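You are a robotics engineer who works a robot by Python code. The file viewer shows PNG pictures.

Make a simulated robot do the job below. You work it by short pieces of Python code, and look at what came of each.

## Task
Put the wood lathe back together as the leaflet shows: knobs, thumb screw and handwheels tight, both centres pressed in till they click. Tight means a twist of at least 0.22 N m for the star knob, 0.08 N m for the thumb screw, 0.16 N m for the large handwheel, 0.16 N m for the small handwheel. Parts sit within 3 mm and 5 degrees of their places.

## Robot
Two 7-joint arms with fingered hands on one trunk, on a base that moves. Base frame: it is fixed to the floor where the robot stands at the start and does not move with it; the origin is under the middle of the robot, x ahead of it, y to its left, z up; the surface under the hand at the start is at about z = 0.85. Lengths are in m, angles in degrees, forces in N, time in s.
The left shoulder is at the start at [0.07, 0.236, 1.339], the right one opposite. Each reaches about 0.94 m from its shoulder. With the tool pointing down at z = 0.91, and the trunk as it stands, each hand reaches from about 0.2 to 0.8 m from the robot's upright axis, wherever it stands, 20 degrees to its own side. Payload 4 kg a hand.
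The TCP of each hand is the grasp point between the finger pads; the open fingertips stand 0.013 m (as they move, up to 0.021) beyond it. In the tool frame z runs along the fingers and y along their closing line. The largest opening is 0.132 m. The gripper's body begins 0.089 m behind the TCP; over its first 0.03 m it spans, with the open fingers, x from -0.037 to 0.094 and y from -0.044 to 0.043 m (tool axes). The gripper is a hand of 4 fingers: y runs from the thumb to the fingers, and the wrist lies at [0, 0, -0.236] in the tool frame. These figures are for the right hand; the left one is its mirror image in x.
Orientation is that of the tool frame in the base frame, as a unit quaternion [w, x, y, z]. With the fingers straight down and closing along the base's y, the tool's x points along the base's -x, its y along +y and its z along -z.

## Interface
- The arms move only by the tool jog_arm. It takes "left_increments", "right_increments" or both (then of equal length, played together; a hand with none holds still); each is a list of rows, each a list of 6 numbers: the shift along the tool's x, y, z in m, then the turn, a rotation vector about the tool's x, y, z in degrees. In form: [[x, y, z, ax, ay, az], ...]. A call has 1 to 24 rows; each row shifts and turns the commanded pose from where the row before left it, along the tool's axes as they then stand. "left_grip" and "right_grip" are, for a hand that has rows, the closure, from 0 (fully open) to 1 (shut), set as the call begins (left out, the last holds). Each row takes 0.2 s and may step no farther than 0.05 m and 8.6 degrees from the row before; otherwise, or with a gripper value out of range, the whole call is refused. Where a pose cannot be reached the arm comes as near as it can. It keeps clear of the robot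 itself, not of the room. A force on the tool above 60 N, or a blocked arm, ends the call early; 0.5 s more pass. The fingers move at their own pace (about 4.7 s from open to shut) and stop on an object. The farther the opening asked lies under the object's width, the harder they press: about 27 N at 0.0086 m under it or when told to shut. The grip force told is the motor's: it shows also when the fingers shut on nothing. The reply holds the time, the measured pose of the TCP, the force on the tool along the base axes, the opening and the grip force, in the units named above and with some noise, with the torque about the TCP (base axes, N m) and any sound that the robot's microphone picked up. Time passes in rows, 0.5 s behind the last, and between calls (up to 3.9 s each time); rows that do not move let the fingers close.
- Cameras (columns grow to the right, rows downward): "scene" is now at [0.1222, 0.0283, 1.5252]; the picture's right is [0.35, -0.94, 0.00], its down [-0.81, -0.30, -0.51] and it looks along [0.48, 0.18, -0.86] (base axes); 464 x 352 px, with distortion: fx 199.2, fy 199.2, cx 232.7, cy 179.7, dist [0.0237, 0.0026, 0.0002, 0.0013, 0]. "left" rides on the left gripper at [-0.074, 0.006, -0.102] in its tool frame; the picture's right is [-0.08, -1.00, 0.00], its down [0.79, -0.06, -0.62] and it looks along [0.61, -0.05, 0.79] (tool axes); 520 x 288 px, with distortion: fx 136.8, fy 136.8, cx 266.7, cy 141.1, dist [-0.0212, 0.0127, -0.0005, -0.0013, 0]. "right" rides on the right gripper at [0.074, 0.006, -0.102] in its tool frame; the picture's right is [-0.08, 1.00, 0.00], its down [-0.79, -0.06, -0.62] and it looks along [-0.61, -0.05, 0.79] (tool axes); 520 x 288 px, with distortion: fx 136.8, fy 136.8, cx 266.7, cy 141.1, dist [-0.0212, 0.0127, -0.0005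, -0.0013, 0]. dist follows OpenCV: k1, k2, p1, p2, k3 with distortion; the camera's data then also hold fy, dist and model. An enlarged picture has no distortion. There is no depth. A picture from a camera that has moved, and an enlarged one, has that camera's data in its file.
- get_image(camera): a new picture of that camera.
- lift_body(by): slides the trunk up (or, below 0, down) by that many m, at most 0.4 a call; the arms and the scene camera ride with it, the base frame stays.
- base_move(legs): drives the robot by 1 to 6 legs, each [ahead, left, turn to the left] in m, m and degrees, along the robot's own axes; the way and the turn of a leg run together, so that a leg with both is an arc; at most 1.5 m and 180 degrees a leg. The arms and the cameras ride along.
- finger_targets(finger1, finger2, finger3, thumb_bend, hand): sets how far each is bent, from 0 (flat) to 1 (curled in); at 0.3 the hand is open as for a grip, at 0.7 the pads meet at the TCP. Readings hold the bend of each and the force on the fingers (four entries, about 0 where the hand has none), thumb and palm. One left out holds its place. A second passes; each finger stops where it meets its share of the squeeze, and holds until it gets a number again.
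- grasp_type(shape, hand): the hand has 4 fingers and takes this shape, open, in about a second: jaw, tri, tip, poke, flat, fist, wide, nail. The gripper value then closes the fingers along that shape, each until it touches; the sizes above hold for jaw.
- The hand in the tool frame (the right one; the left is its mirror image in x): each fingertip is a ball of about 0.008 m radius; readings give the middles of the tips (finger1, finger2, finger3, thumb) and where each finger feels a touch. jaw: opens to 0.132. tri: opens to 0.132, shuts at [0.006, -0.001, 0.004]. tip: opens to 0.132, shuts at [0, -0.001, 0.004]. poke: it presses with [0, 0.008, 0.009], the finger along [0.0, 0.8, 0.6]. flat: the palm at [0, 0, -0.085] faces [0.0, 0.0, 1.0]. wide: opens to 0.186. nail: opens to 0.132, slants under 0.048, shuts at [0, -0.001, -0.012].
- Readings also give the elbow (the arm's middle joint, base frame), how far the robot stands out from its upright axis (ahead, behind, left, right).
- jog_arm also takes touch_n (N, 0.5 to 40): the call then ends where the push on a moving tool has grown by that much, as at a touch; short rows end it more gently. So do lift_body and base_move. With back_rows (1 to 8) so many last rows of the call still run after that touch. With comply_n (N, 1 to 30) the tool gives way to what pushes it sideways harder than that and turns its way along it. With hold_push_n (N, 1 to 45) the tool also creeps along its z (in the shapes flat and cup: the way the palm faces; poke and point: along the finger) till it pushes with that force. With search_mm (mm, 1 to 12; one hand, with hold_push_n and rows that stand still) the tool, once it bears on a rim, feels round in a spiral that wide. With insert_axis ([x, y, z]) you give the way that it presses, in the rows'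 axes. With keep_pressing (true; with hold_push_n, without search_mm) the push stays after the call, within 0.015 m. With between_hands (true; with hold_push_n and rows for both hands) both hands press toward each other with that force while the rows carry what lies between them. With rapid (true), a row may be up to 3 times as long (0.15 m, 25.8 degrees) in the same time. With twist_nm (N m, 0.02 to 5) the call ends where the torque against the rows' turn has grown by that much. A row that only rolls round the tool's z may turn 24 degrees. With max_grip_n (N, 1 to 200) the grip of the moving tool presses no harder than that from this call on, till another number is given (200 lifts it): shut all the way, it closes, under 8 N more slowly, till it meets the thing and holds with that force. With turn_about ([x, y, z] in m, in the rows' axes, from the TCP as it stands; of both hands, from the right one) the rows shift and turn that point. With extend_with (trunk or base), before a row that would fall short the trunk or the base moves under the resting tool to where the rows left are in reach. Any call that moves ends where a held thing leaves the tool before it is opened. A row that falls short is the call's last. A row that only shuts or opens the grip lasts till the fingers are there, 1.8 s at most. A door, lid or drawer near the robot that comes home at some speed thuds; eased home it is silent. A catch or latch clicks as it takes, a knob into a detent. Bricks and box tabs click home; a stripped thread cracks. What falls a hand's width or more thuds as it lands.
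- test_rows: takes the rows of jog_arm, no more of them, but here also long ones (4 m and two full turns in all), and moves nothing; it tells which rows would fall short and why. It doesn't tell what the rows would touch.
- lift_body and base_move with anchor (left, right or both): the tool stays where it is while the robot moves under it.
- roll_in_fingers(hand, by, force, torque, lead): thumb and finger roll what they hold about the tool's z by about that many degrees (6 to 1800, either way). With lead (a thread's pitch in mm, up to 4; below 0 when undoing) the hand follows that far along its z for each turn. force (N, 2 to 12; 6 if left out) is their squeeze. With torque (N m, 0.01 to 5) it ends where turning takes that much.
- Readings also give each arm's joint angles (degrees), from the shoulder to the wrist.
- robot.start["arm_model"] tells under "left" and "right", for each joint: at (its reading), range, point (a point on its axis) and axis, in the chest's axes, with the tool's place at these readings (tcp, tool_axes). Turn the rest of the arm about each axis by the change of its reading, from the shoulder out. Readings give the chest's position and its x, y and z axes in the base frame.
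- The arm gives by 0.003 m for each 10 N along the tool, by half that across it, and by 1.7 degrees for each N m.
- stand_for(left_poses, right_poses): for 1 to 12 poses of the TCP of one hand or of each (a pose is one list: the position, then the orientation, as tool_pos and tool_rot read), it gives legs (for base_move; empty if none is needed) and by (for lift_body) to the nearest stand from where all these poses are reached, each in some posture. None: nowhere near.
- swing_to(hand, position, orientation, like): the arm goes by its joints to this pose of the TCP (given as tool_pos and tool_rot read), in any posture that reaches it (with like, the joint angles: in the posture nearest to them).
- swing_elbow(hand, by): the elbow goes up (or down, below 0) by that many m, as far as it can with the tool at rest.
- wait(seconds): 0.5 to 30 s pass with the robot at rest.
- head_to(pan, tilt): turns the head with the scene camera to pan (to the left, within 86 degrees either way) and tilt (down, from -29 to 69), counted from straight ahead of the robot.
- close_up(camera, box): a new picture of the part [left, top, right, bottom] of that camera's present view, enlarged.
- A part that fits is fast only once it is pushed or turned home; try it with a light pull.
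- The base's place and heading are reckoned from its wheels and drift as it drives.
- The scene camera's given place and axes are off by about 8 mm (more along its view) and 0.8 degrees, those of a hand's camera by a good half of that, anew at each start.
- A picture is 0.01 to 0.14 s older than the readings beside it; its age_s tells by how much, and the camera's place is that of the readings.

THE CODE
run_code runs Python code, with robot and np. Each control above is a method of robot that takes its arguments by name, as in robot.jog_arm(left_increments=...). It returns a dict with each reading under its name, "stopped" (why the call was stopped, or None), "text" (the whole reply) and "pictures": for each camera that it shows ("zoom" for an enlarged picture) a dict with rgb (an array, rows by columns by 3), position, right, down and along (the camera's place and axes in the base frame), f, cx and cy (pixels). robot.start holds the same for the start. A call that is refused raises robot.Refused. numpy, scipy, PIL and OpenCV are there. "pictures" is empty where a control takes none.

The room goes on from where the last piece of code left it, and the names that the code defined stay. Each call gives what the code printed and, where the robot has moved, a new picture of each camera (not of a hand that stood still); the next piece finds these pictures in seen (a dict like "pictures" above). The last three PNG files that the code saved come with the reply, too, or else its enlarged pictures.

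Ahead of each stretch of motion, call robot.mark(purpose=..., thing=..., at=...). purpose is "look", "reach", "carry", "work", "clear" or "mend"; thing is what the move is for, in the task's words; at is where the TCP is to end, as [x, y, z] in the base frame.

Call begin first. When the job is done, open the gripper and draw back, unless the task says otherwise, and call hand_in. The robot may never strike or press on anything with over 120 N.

Request:
begin()

```text
The code runs in /workdir/runs/start0.
time_s: 0.0
left_tool_pos: [0.3663, 0.4238, 1.1986]
left_tool_rot: [0.0, 0.0, 1.0, -0.001]
left_wrist_force: [-0.5, 0.7, -0.2]
left_moment: [-0.03, -0.01, 0.02]
left_width: 0.1318
left_grip_force: 0.0
left_shape: jaw
left_bend: [0.3, 0.3, 0.3, 0.3]
left_finger forces: [0.0, 0.0, 0.0, 0.0, 0.0, 0.1]
left_fingertips: [[-0.0234, 0.0735, 0.0052], [-0.0004, 0.0744, 0.0047], [0.0234, 0.074, 0.005], [-0.0002, -0.0764, 0.0041]]
left_joint angles: [5.0, 129.5, 1.8, 126.5, -69.3, 35.0, -138.0]
left_elbow: [0.0827, 0.5036, 1.5664]
right_tool_pos: [0.4056, 0.0725, 1.2218]
right_tool_rot: [0.0, -0.001, 1.0, 0.0]
right_wrist_force: [0.0, -0.2, 0.5]
right_moment: [0.03, 0.01, -0.03]
right_width: 0.1321
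right_grip_force: 0.0
right_shape: jaw
right_bend: [0.3, 0.3, 0.3, 0.3]
right_finger forces: [0.0, 0.0, 0.0, 0.0, 0.0, 0.0]
right_fingertips: [[0.0232, 0.0745, 0.0053], [-0.0006, 0.0744, 0.0045], [-0.0223, 0.0736, 0.0056], [0.0008, -0.0745, 0.004]]
right_joint angles: [133.5, 2.0, -101.8, 102.5, -69.3, 40.1, 103.3]
right_elbow: [0.3254, -0.22, 1.5707]
trunk travel left (down, up): [-0.819, 0.121]
robot x, y, heading: [-0.0018, -0.0005, 0.0]
stands out: [0.466, 0.288, 0.59, 0.296]
chest position: [0.0027, 0.0027, 1.3391]
chest axes: [[1.0, 0.0, -0.0025], [0.0, 1.0, -0.0018], [0.0025, 0.0018, 1.0]]
head pan, tilt: [20.5, 59.1]
at 0 s; pictures: scene, right, left
```

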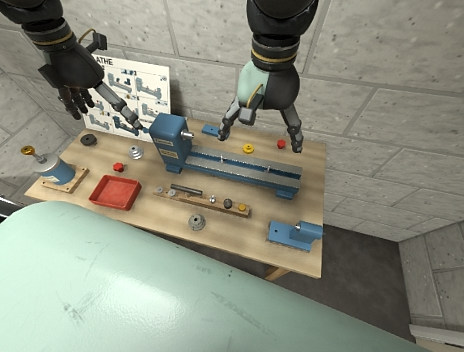

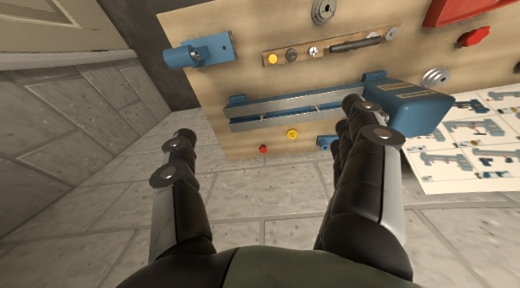

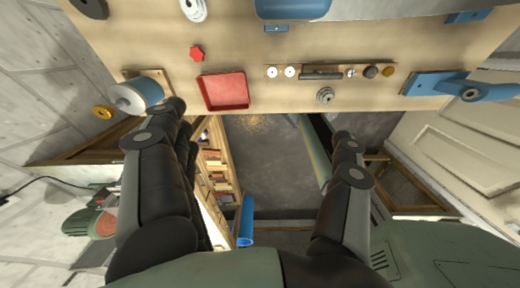

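```python
from PIL import Image
import json
def sv(p,name,scale=1):
    im=Image.fromarray(np.asarray(p['rgb']).astype(np.uint8))
    if scale!=1: im=im.resize((int(im.width*scale),int(im.height*scale)),Image.LANCZOS)
    im.save(name)
print(robot.start.keys())
print(robot.start['arm_model'])
r=robot.close_up(camera='scene',box=[80,45,180,145]); print(r['text']); p=r['pictures']['zoom']; print({k:(v if k!='rgb' else v.shape) for k,v in p.items()}); sv(p,'a.png')
r=robot.close_up(camera='right',box=[390,80,520,200]); sv(r['pictures']['zoom'],'b.png')
r=robot.close_up(camera='scene',box=[10,100,340,290]); sv(r['pictures']['zoom'],'c.png')
```

```text
dict_keys(['stopped', 'text', 'time_s', 'left_tool_pos', 'left_tool_rot', 'left_wrist_force', 'left_moment', 'left_width', 'left_grip_force', 'left_shape', 'left_bend', 'left_finger forces', 'left_fingertips', 'left_joint angles', 'left_elbow', 'right_tool_pos', 'right_tool_rot', 'right_wrist_force', 'right_moment', 'right_width', 'right_grip_force', 'right_shape', 'right_bend', 'right_finger forces', 'right_fingertips', 'right_joint angles', 'right_elbow', 'trunk travel left (down, up)', 'robot x, y, heading', 'stands out', 'chest position', 'chest axes', 'head pan, tilt', 'pictures', 'arm_model'])
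{'left': {'at': [4.98, 129.5, 1.8, 126.54, -69.33, 35.02, -137.98], 'range': [[-66.0, 170.0], [-23.0, 147.0], [-147.0, 147.0], [2.0, 144.0], [-84.0, 84.0], [-115.0, 115.0], [-172.0, 172.0]], 'point': [[0.0666, 0.1598, 0.0007], [0.0666, 0.2331, 0.0009], [0.0607, 0.3134, 0.067], [0.0781, 0.5001, 0.225], [0.3283, 0.3861, 0.1627], [0.3587, 0.4197, 0.0987], [0.3589, 0.4198, 0.0437]], 'axis': [[0.0, -1.0, -0.0018], [0.996, -0.0002, 0.0894], [0.0568, -0.7704, -0.635], [0.1002, 0.6372, -0.7642], [-0.5457, -0.607, -0.5777], [-0.743, 0.6693, -0.0013], [-0.004, -0.0026, 1.0]], 'slides': [False, False, False, False, False, False, False], 'tcp': [0.3596, 0.4203, -0.1377], 'tool_axes': [[-1.0, -0.0001, -0.004], [-0.0001, 1.0, 0.0026], [0.004, 0.0026, -1.0]]}, 'right': {'at': [133.51, 2.0, -101.82, 102.45, -69.3, 40.06, 103.35], 'range': [[-66.0, 170.0], [-23.0, 147.0], [-147.0, 147.0], [2.0, 144.0], [-84.0, 84.0], [-115.0, 115.0], [-172.0, 172.0]], 'point': [[0.0666, -0.1647, 0.0001], [0.0666, -0.2379, 0.0], [0.142, -0.2417, 0.0719], [0.323, -0.2198, 0.2358], [0.3481, 0.0556, 0.1808], [0.3975, 0.0674, 0.121], [0.3977, 0.0675, 0.066]], 'axis': [[0.0, -1.0, -0.0018], [0.6903, 0.0013, -0.7236], [0.7231, -0.0361, 0.6898], [-0.6705, 0.2034, 0.7135], [0.7419, 0.1757, 0.6471], [-0.2311, 0.9729, 0.0008], [0.0042, 0.0019, -1.0]], 'slides': [False, False, False, False, False, False, False], 'tcp': [0.3984, 0.0678, -0.1154], 'tool_axes': [[-1.0, -0.0003, -0.0042], [-0.0003, 1.0, 0.0019], [0.0042, 0.0019, -1.0]]}}
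3.59 times; it has an f, cx and cy of its own
{'position': array([0.1222, 0.0283, 1.5252]), 'right': array([ 3.496e-01, -9.369e-01,  8.000e-04]), 'down': array([-0.8056, -0.301 , -0.5103]), 'along': array([ 0.4784,  0.1777, -0.86  ]), 'f': 714.5, 'cx': 596.0, 'cy': 477.4, 'age_s': 0.017, 'rgb': (354, 464, 3)}
at 0 s; pictures: a.png, b.png, c.png
```

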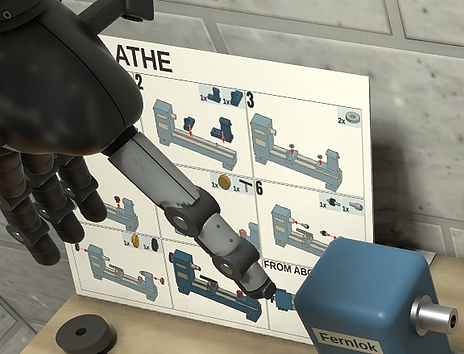

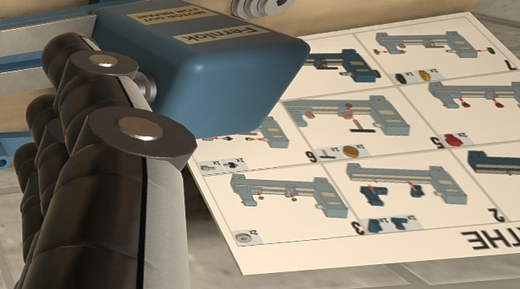

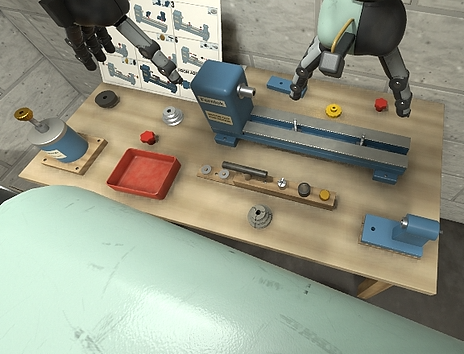

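```python
def zoom(cam,box,name=None,scale=2):
    r=robot.close_up(camera=cam,box=[float(b) for b in box]); p=r['pictures']['zoom']
    if name: sv(p,name,scale)
    return p
zoom('scene',[105,58,175,111],'a.png',2.5)
zoom('scene',[80,88,150,141],'b.png',2.5)
p=zoom('right',[435,85,520,133])
p2=zoom('right',[435,125,520,173])
Image.fromarray(np.vstack([p['rgb'],p2['rgb']])[::-1,::-1]).resize((1300,1440),Image.LANCZOS).save('c.png')
```

```text
at 0 s; pictures: a.png, b.png, c.png
```

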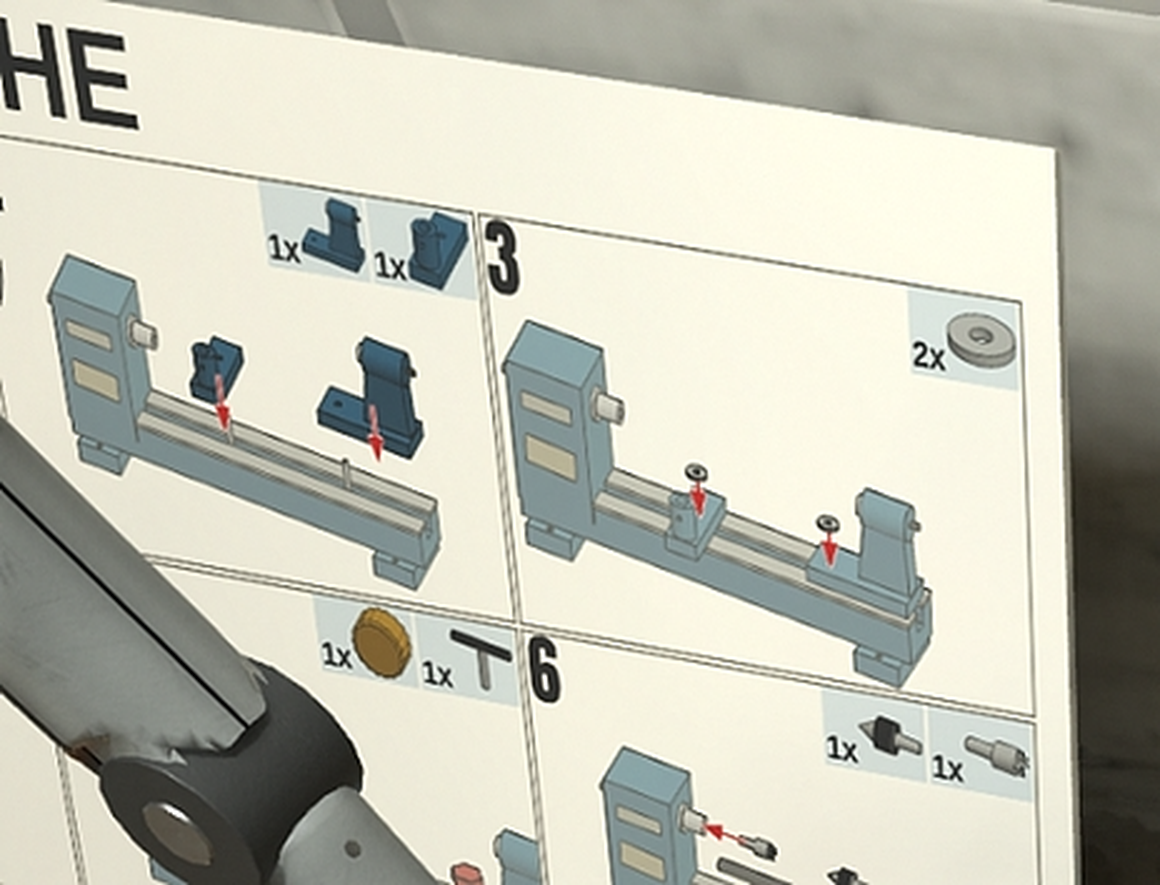

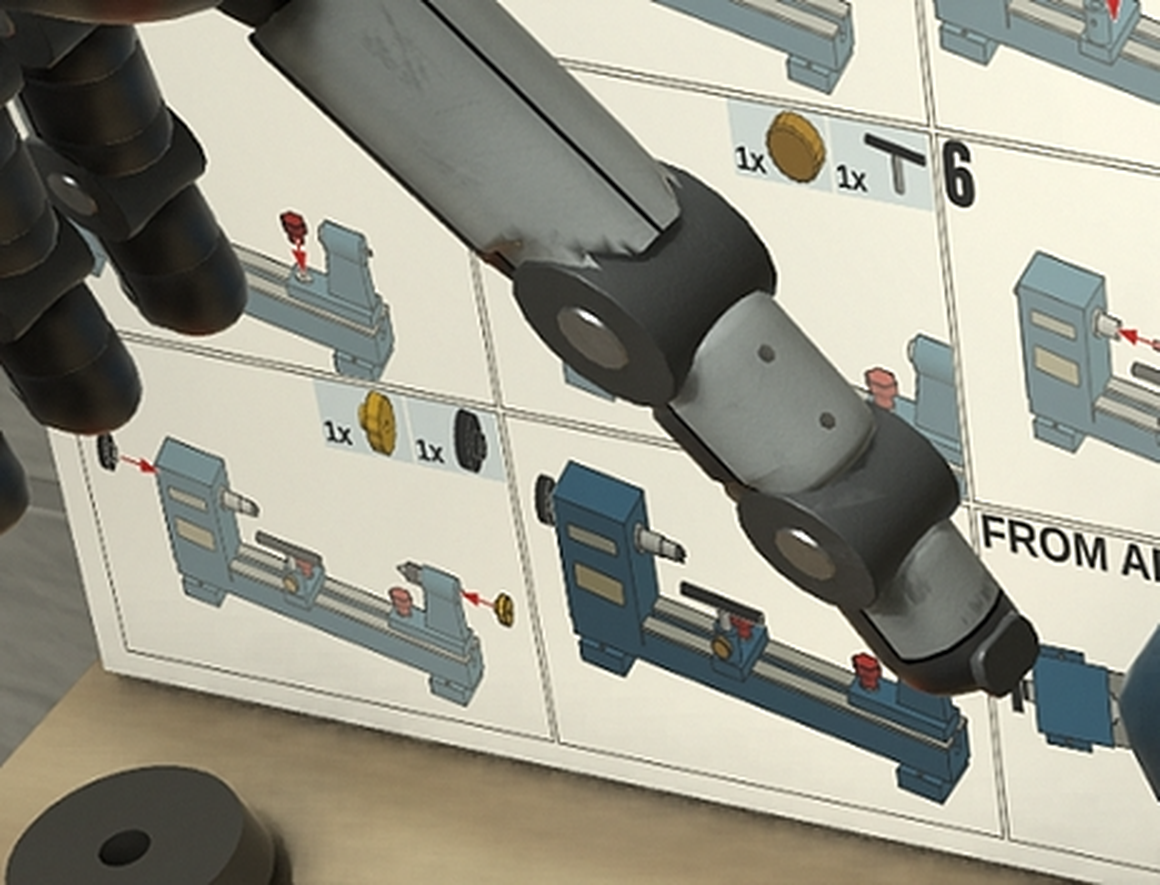

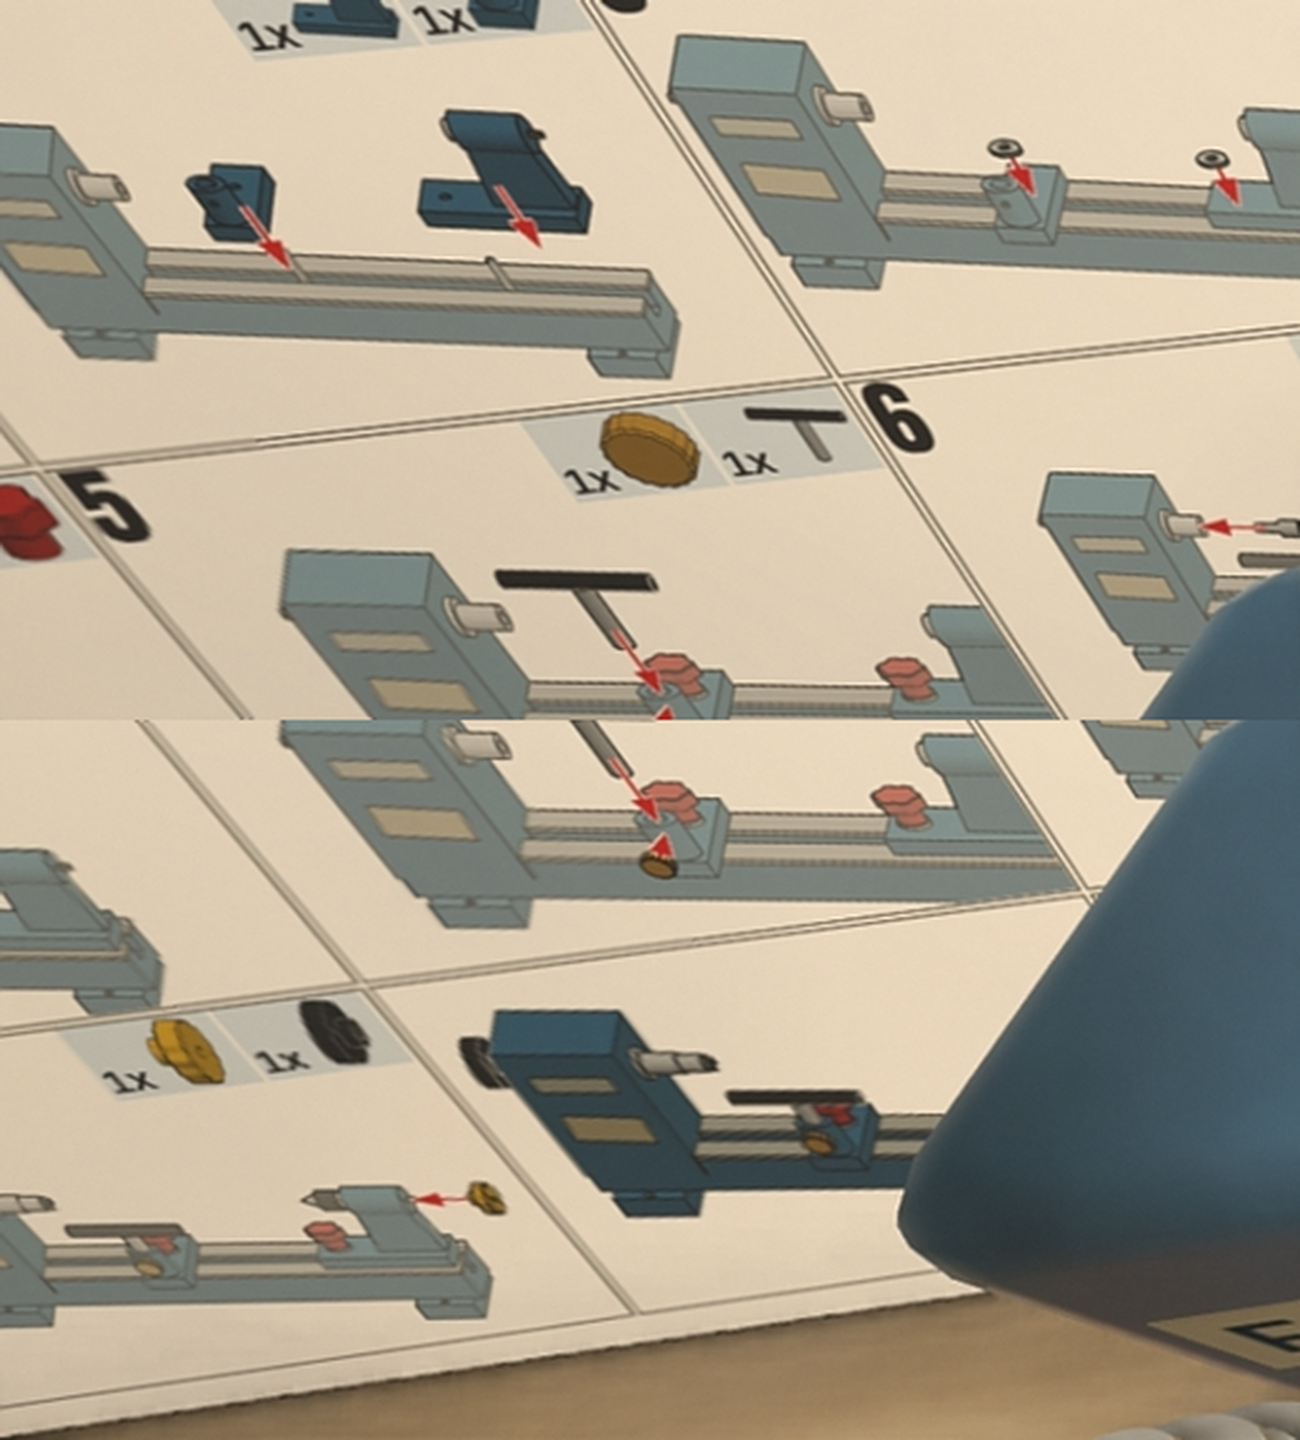

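```python
Z={}
Z['s1']=zoom('scene',[148,170,225,229],'a.png',2.5)
Z['s2']=zoom('scene',[200,180,277,239],'b.png',2.5)
Z['s3']=zoom('scene',[255,200,332,259],'c.png',2.5)
```

```text
at 0 s; pictures: a.png, b.png, c.png
```

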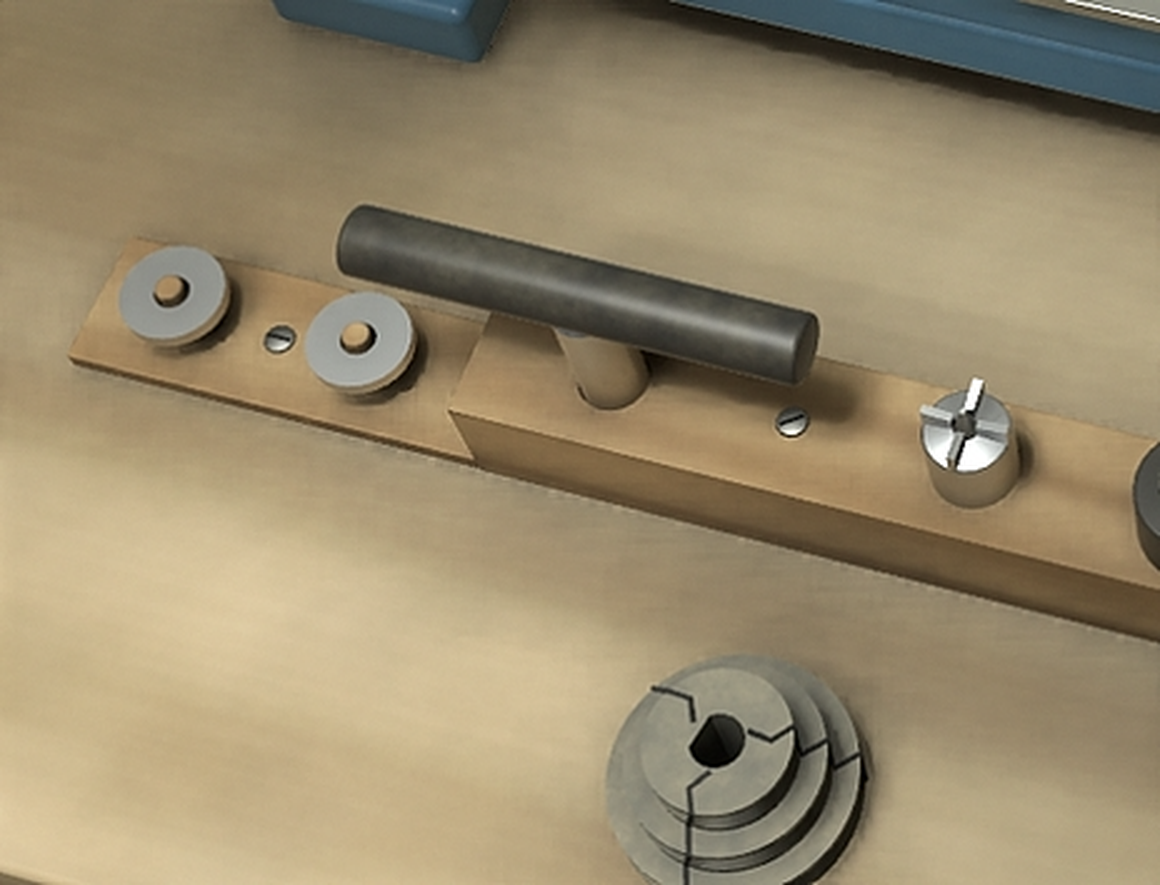

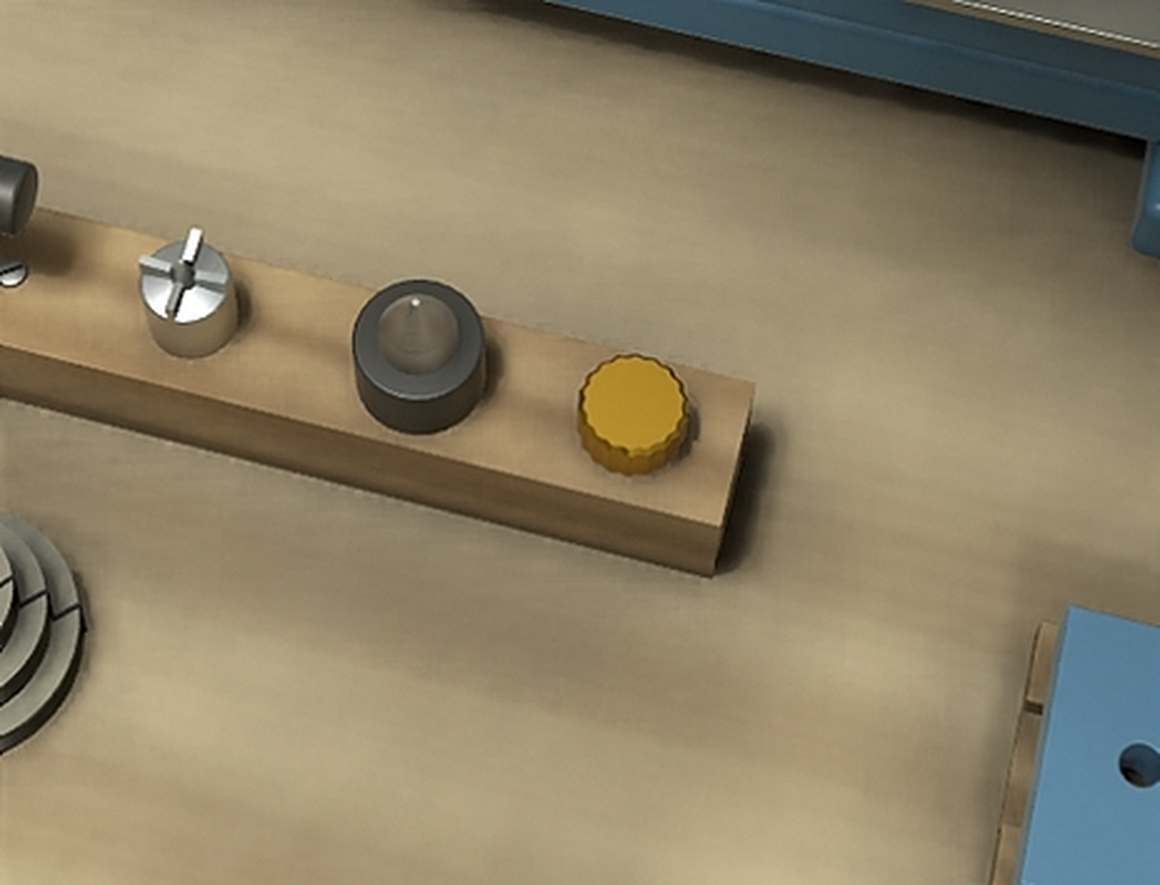

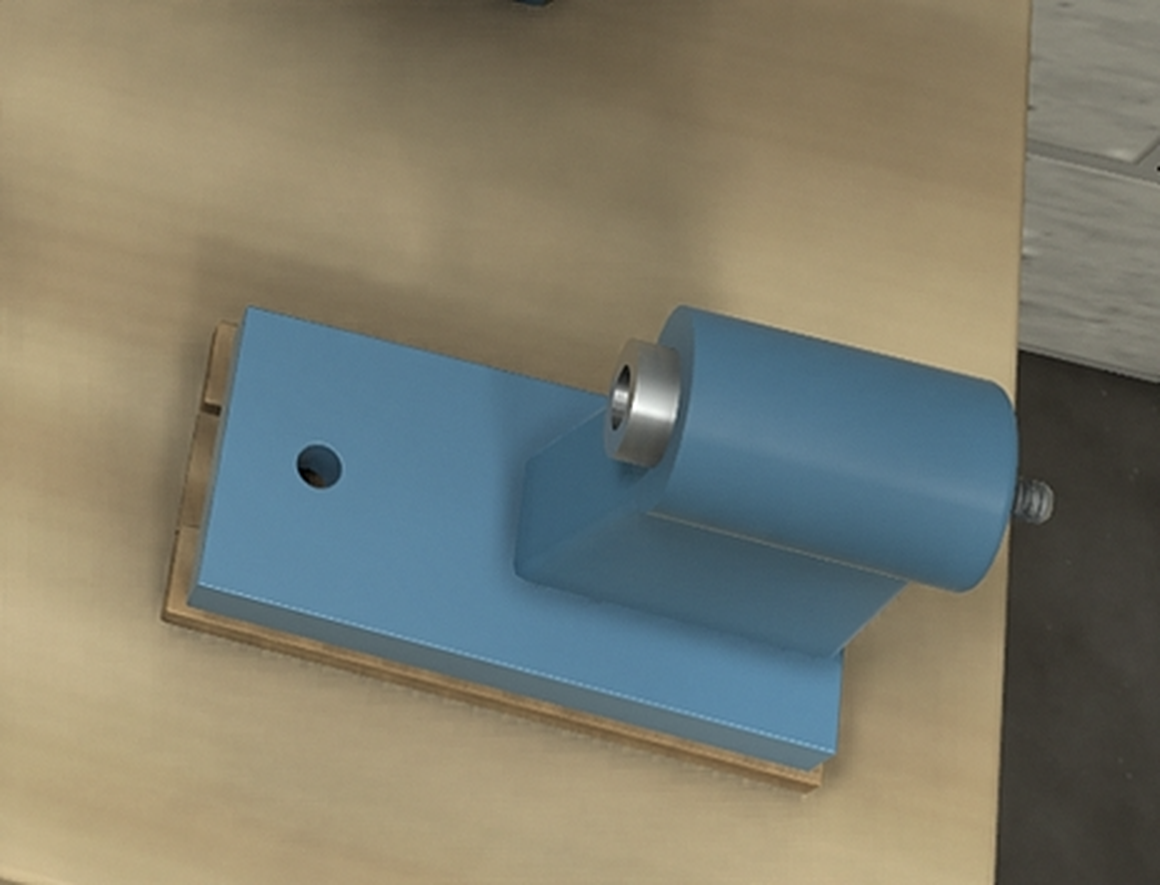

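```python
Z['s4']=zoom('scene',[165,110,242,169],'a.png',2.5)
Z['s5']=zoom('scene',[230,135,307,194],'b.png',2.5)
Z['s6']=zoom('scene',[75,125,152,184],'c.png',2.5)
```

```text
at 0 s; pictures: a.png, b.png, c.png
```

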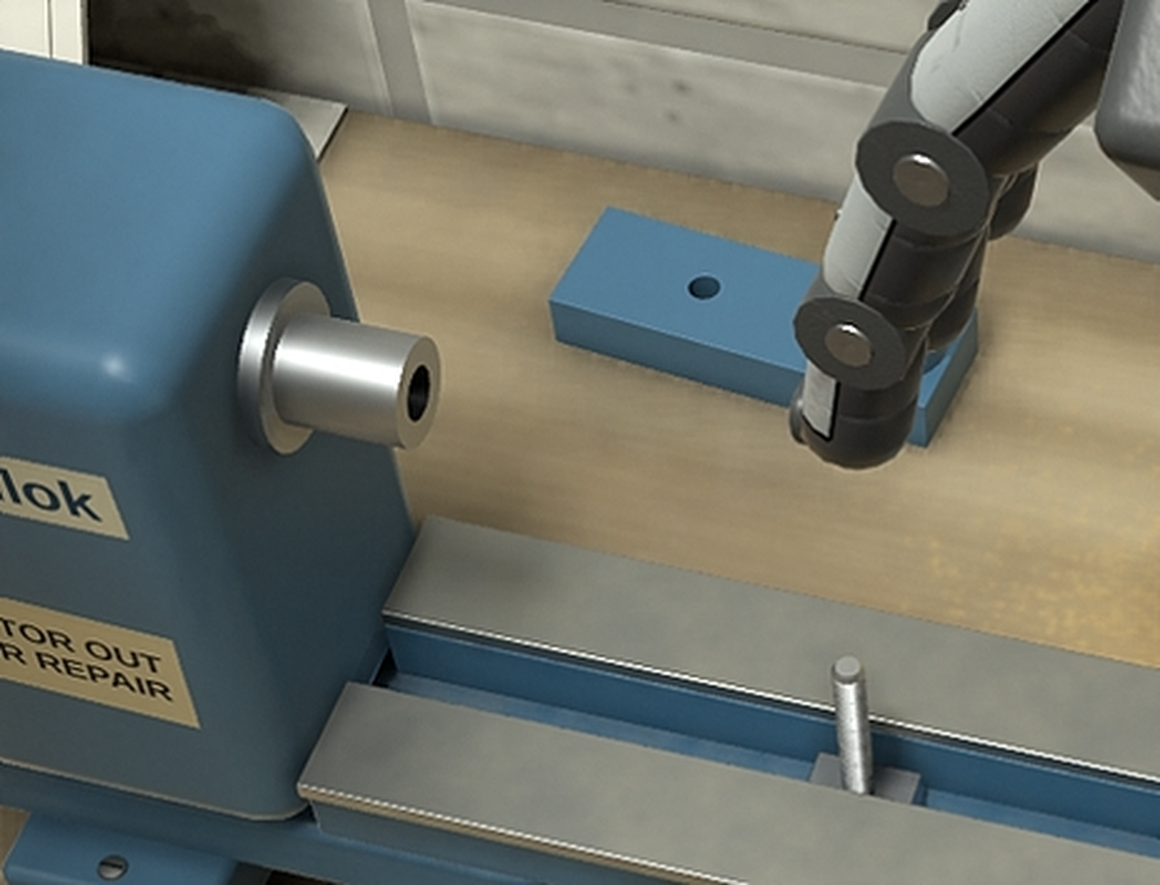

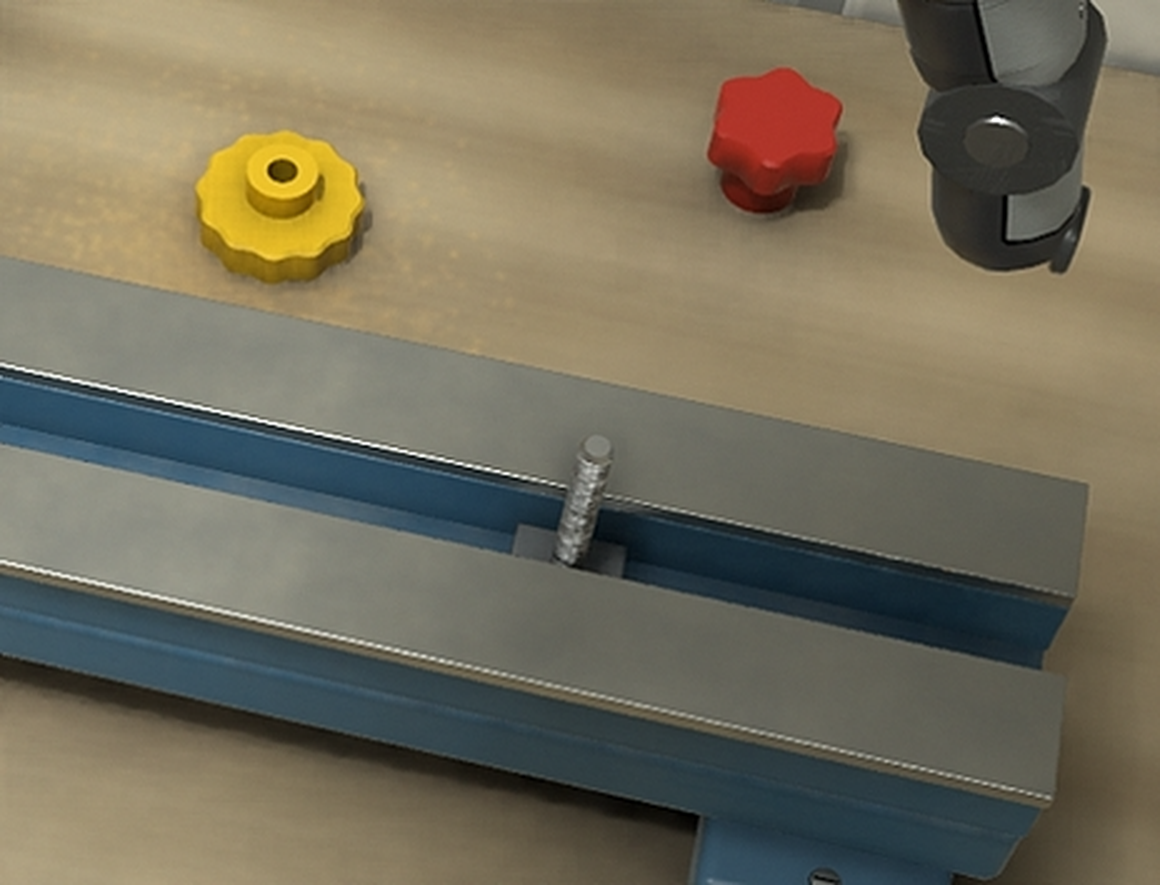

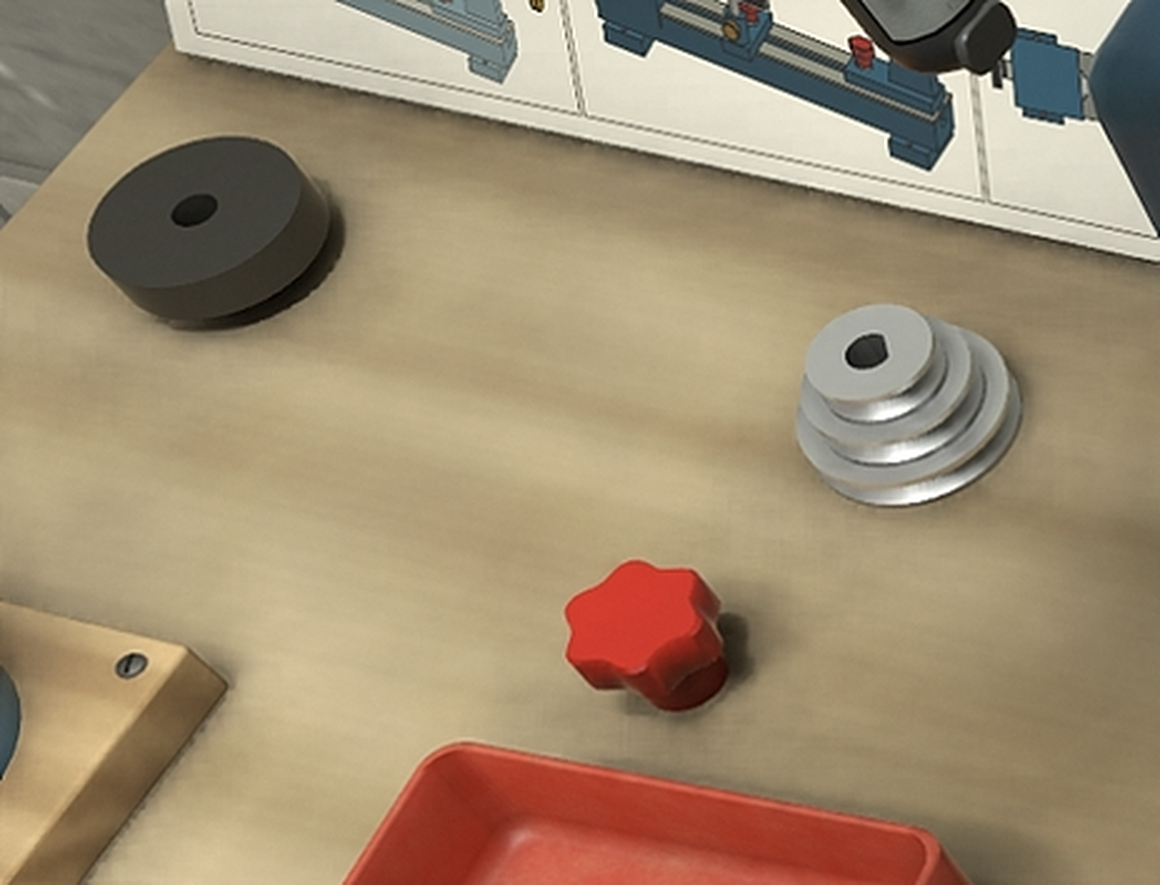

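```python
Z['l1']=zoom('left',[50,0,230,125],'a.png',2.5)
Z['l2']=zoom('left',[230,0,420,110],'b.png',2.5)
Z['s7']=zoom('scene',[10,130,100,205],'c.png',2.5)
```

```text
at 0 s; pictures: a.png, b.png, c.png
```

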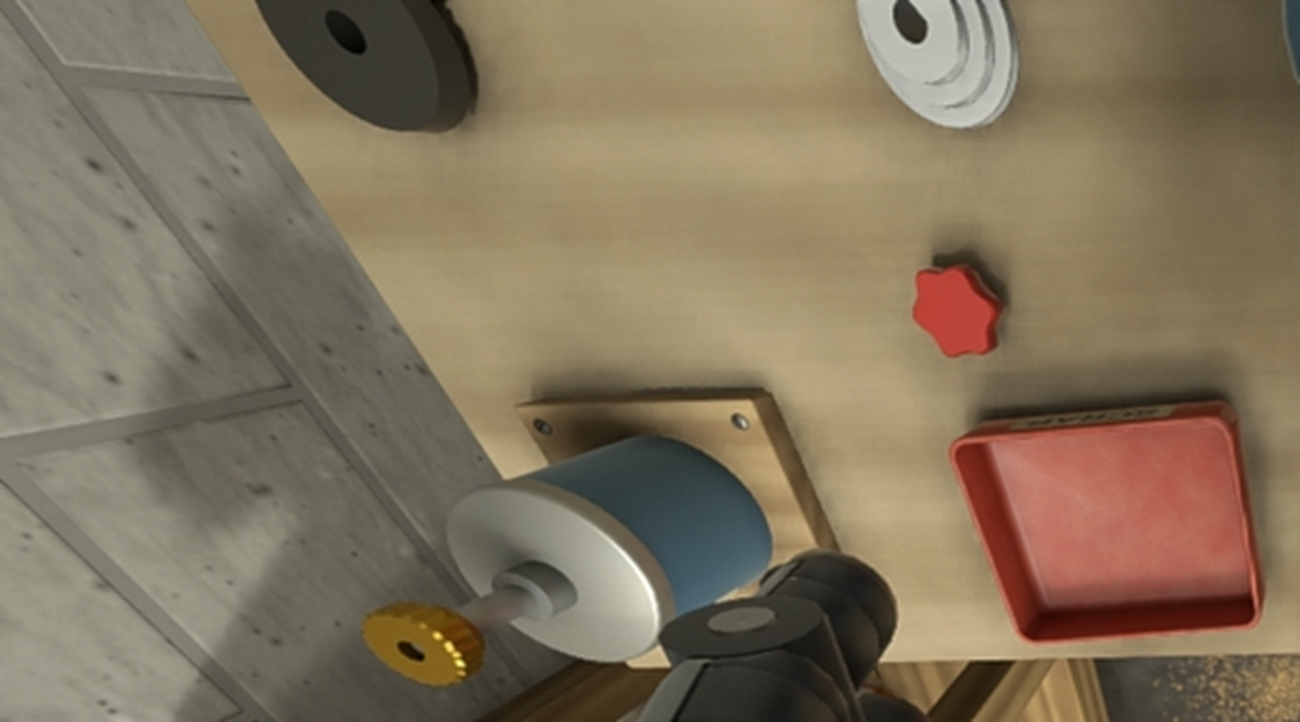

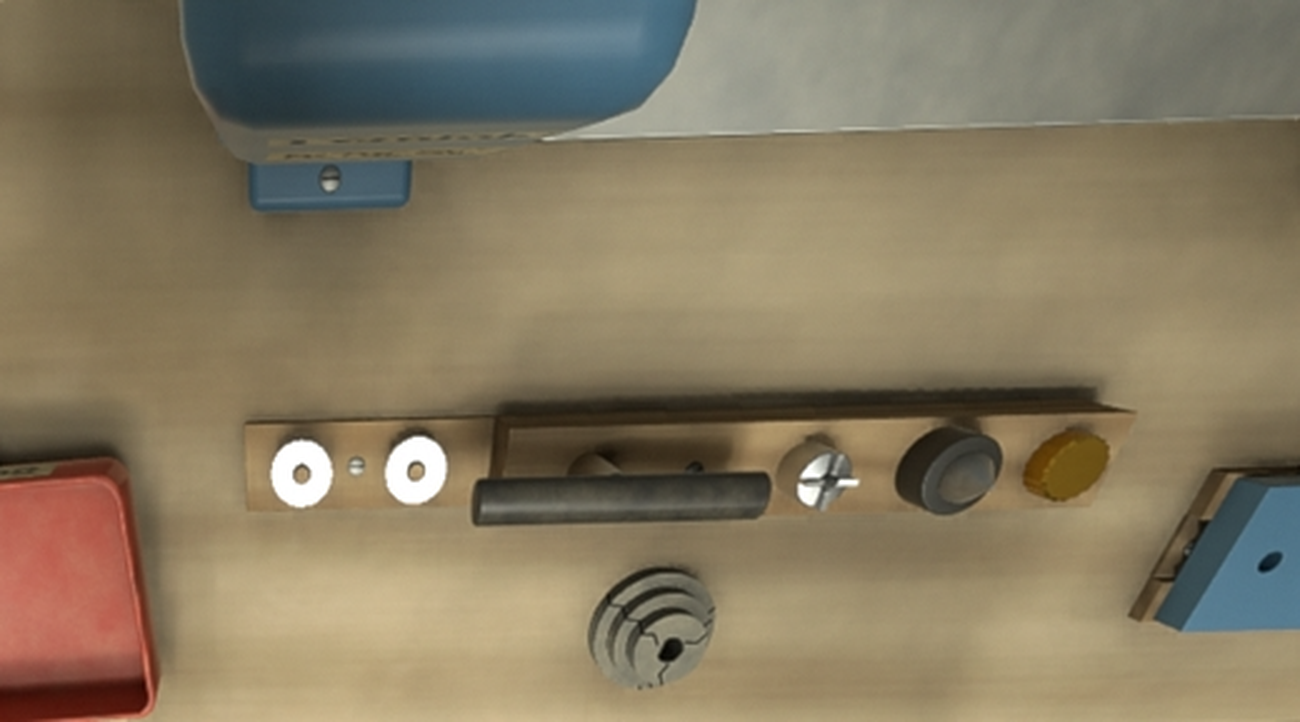

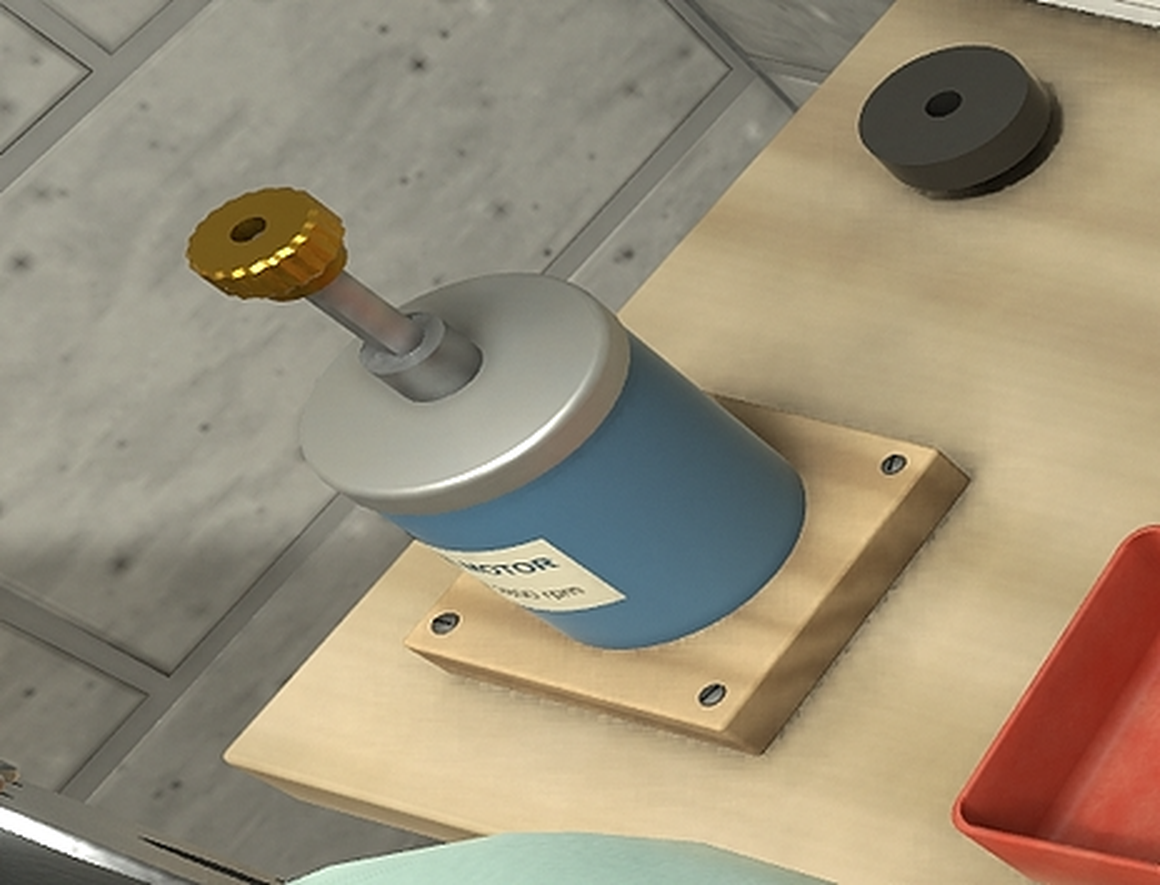

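```python
Z['r1']=zoom('right',[250,110,350,165],'a.png',2.5)
Z['r2']=zoom('right',[215,70,365,150],'b.png',2.5)
Z['r3']=zoom('right',[350,50,470,140],'c.png',2.5)
```

```text
at 0 s; pictures: a.png, b.png, c.png
```

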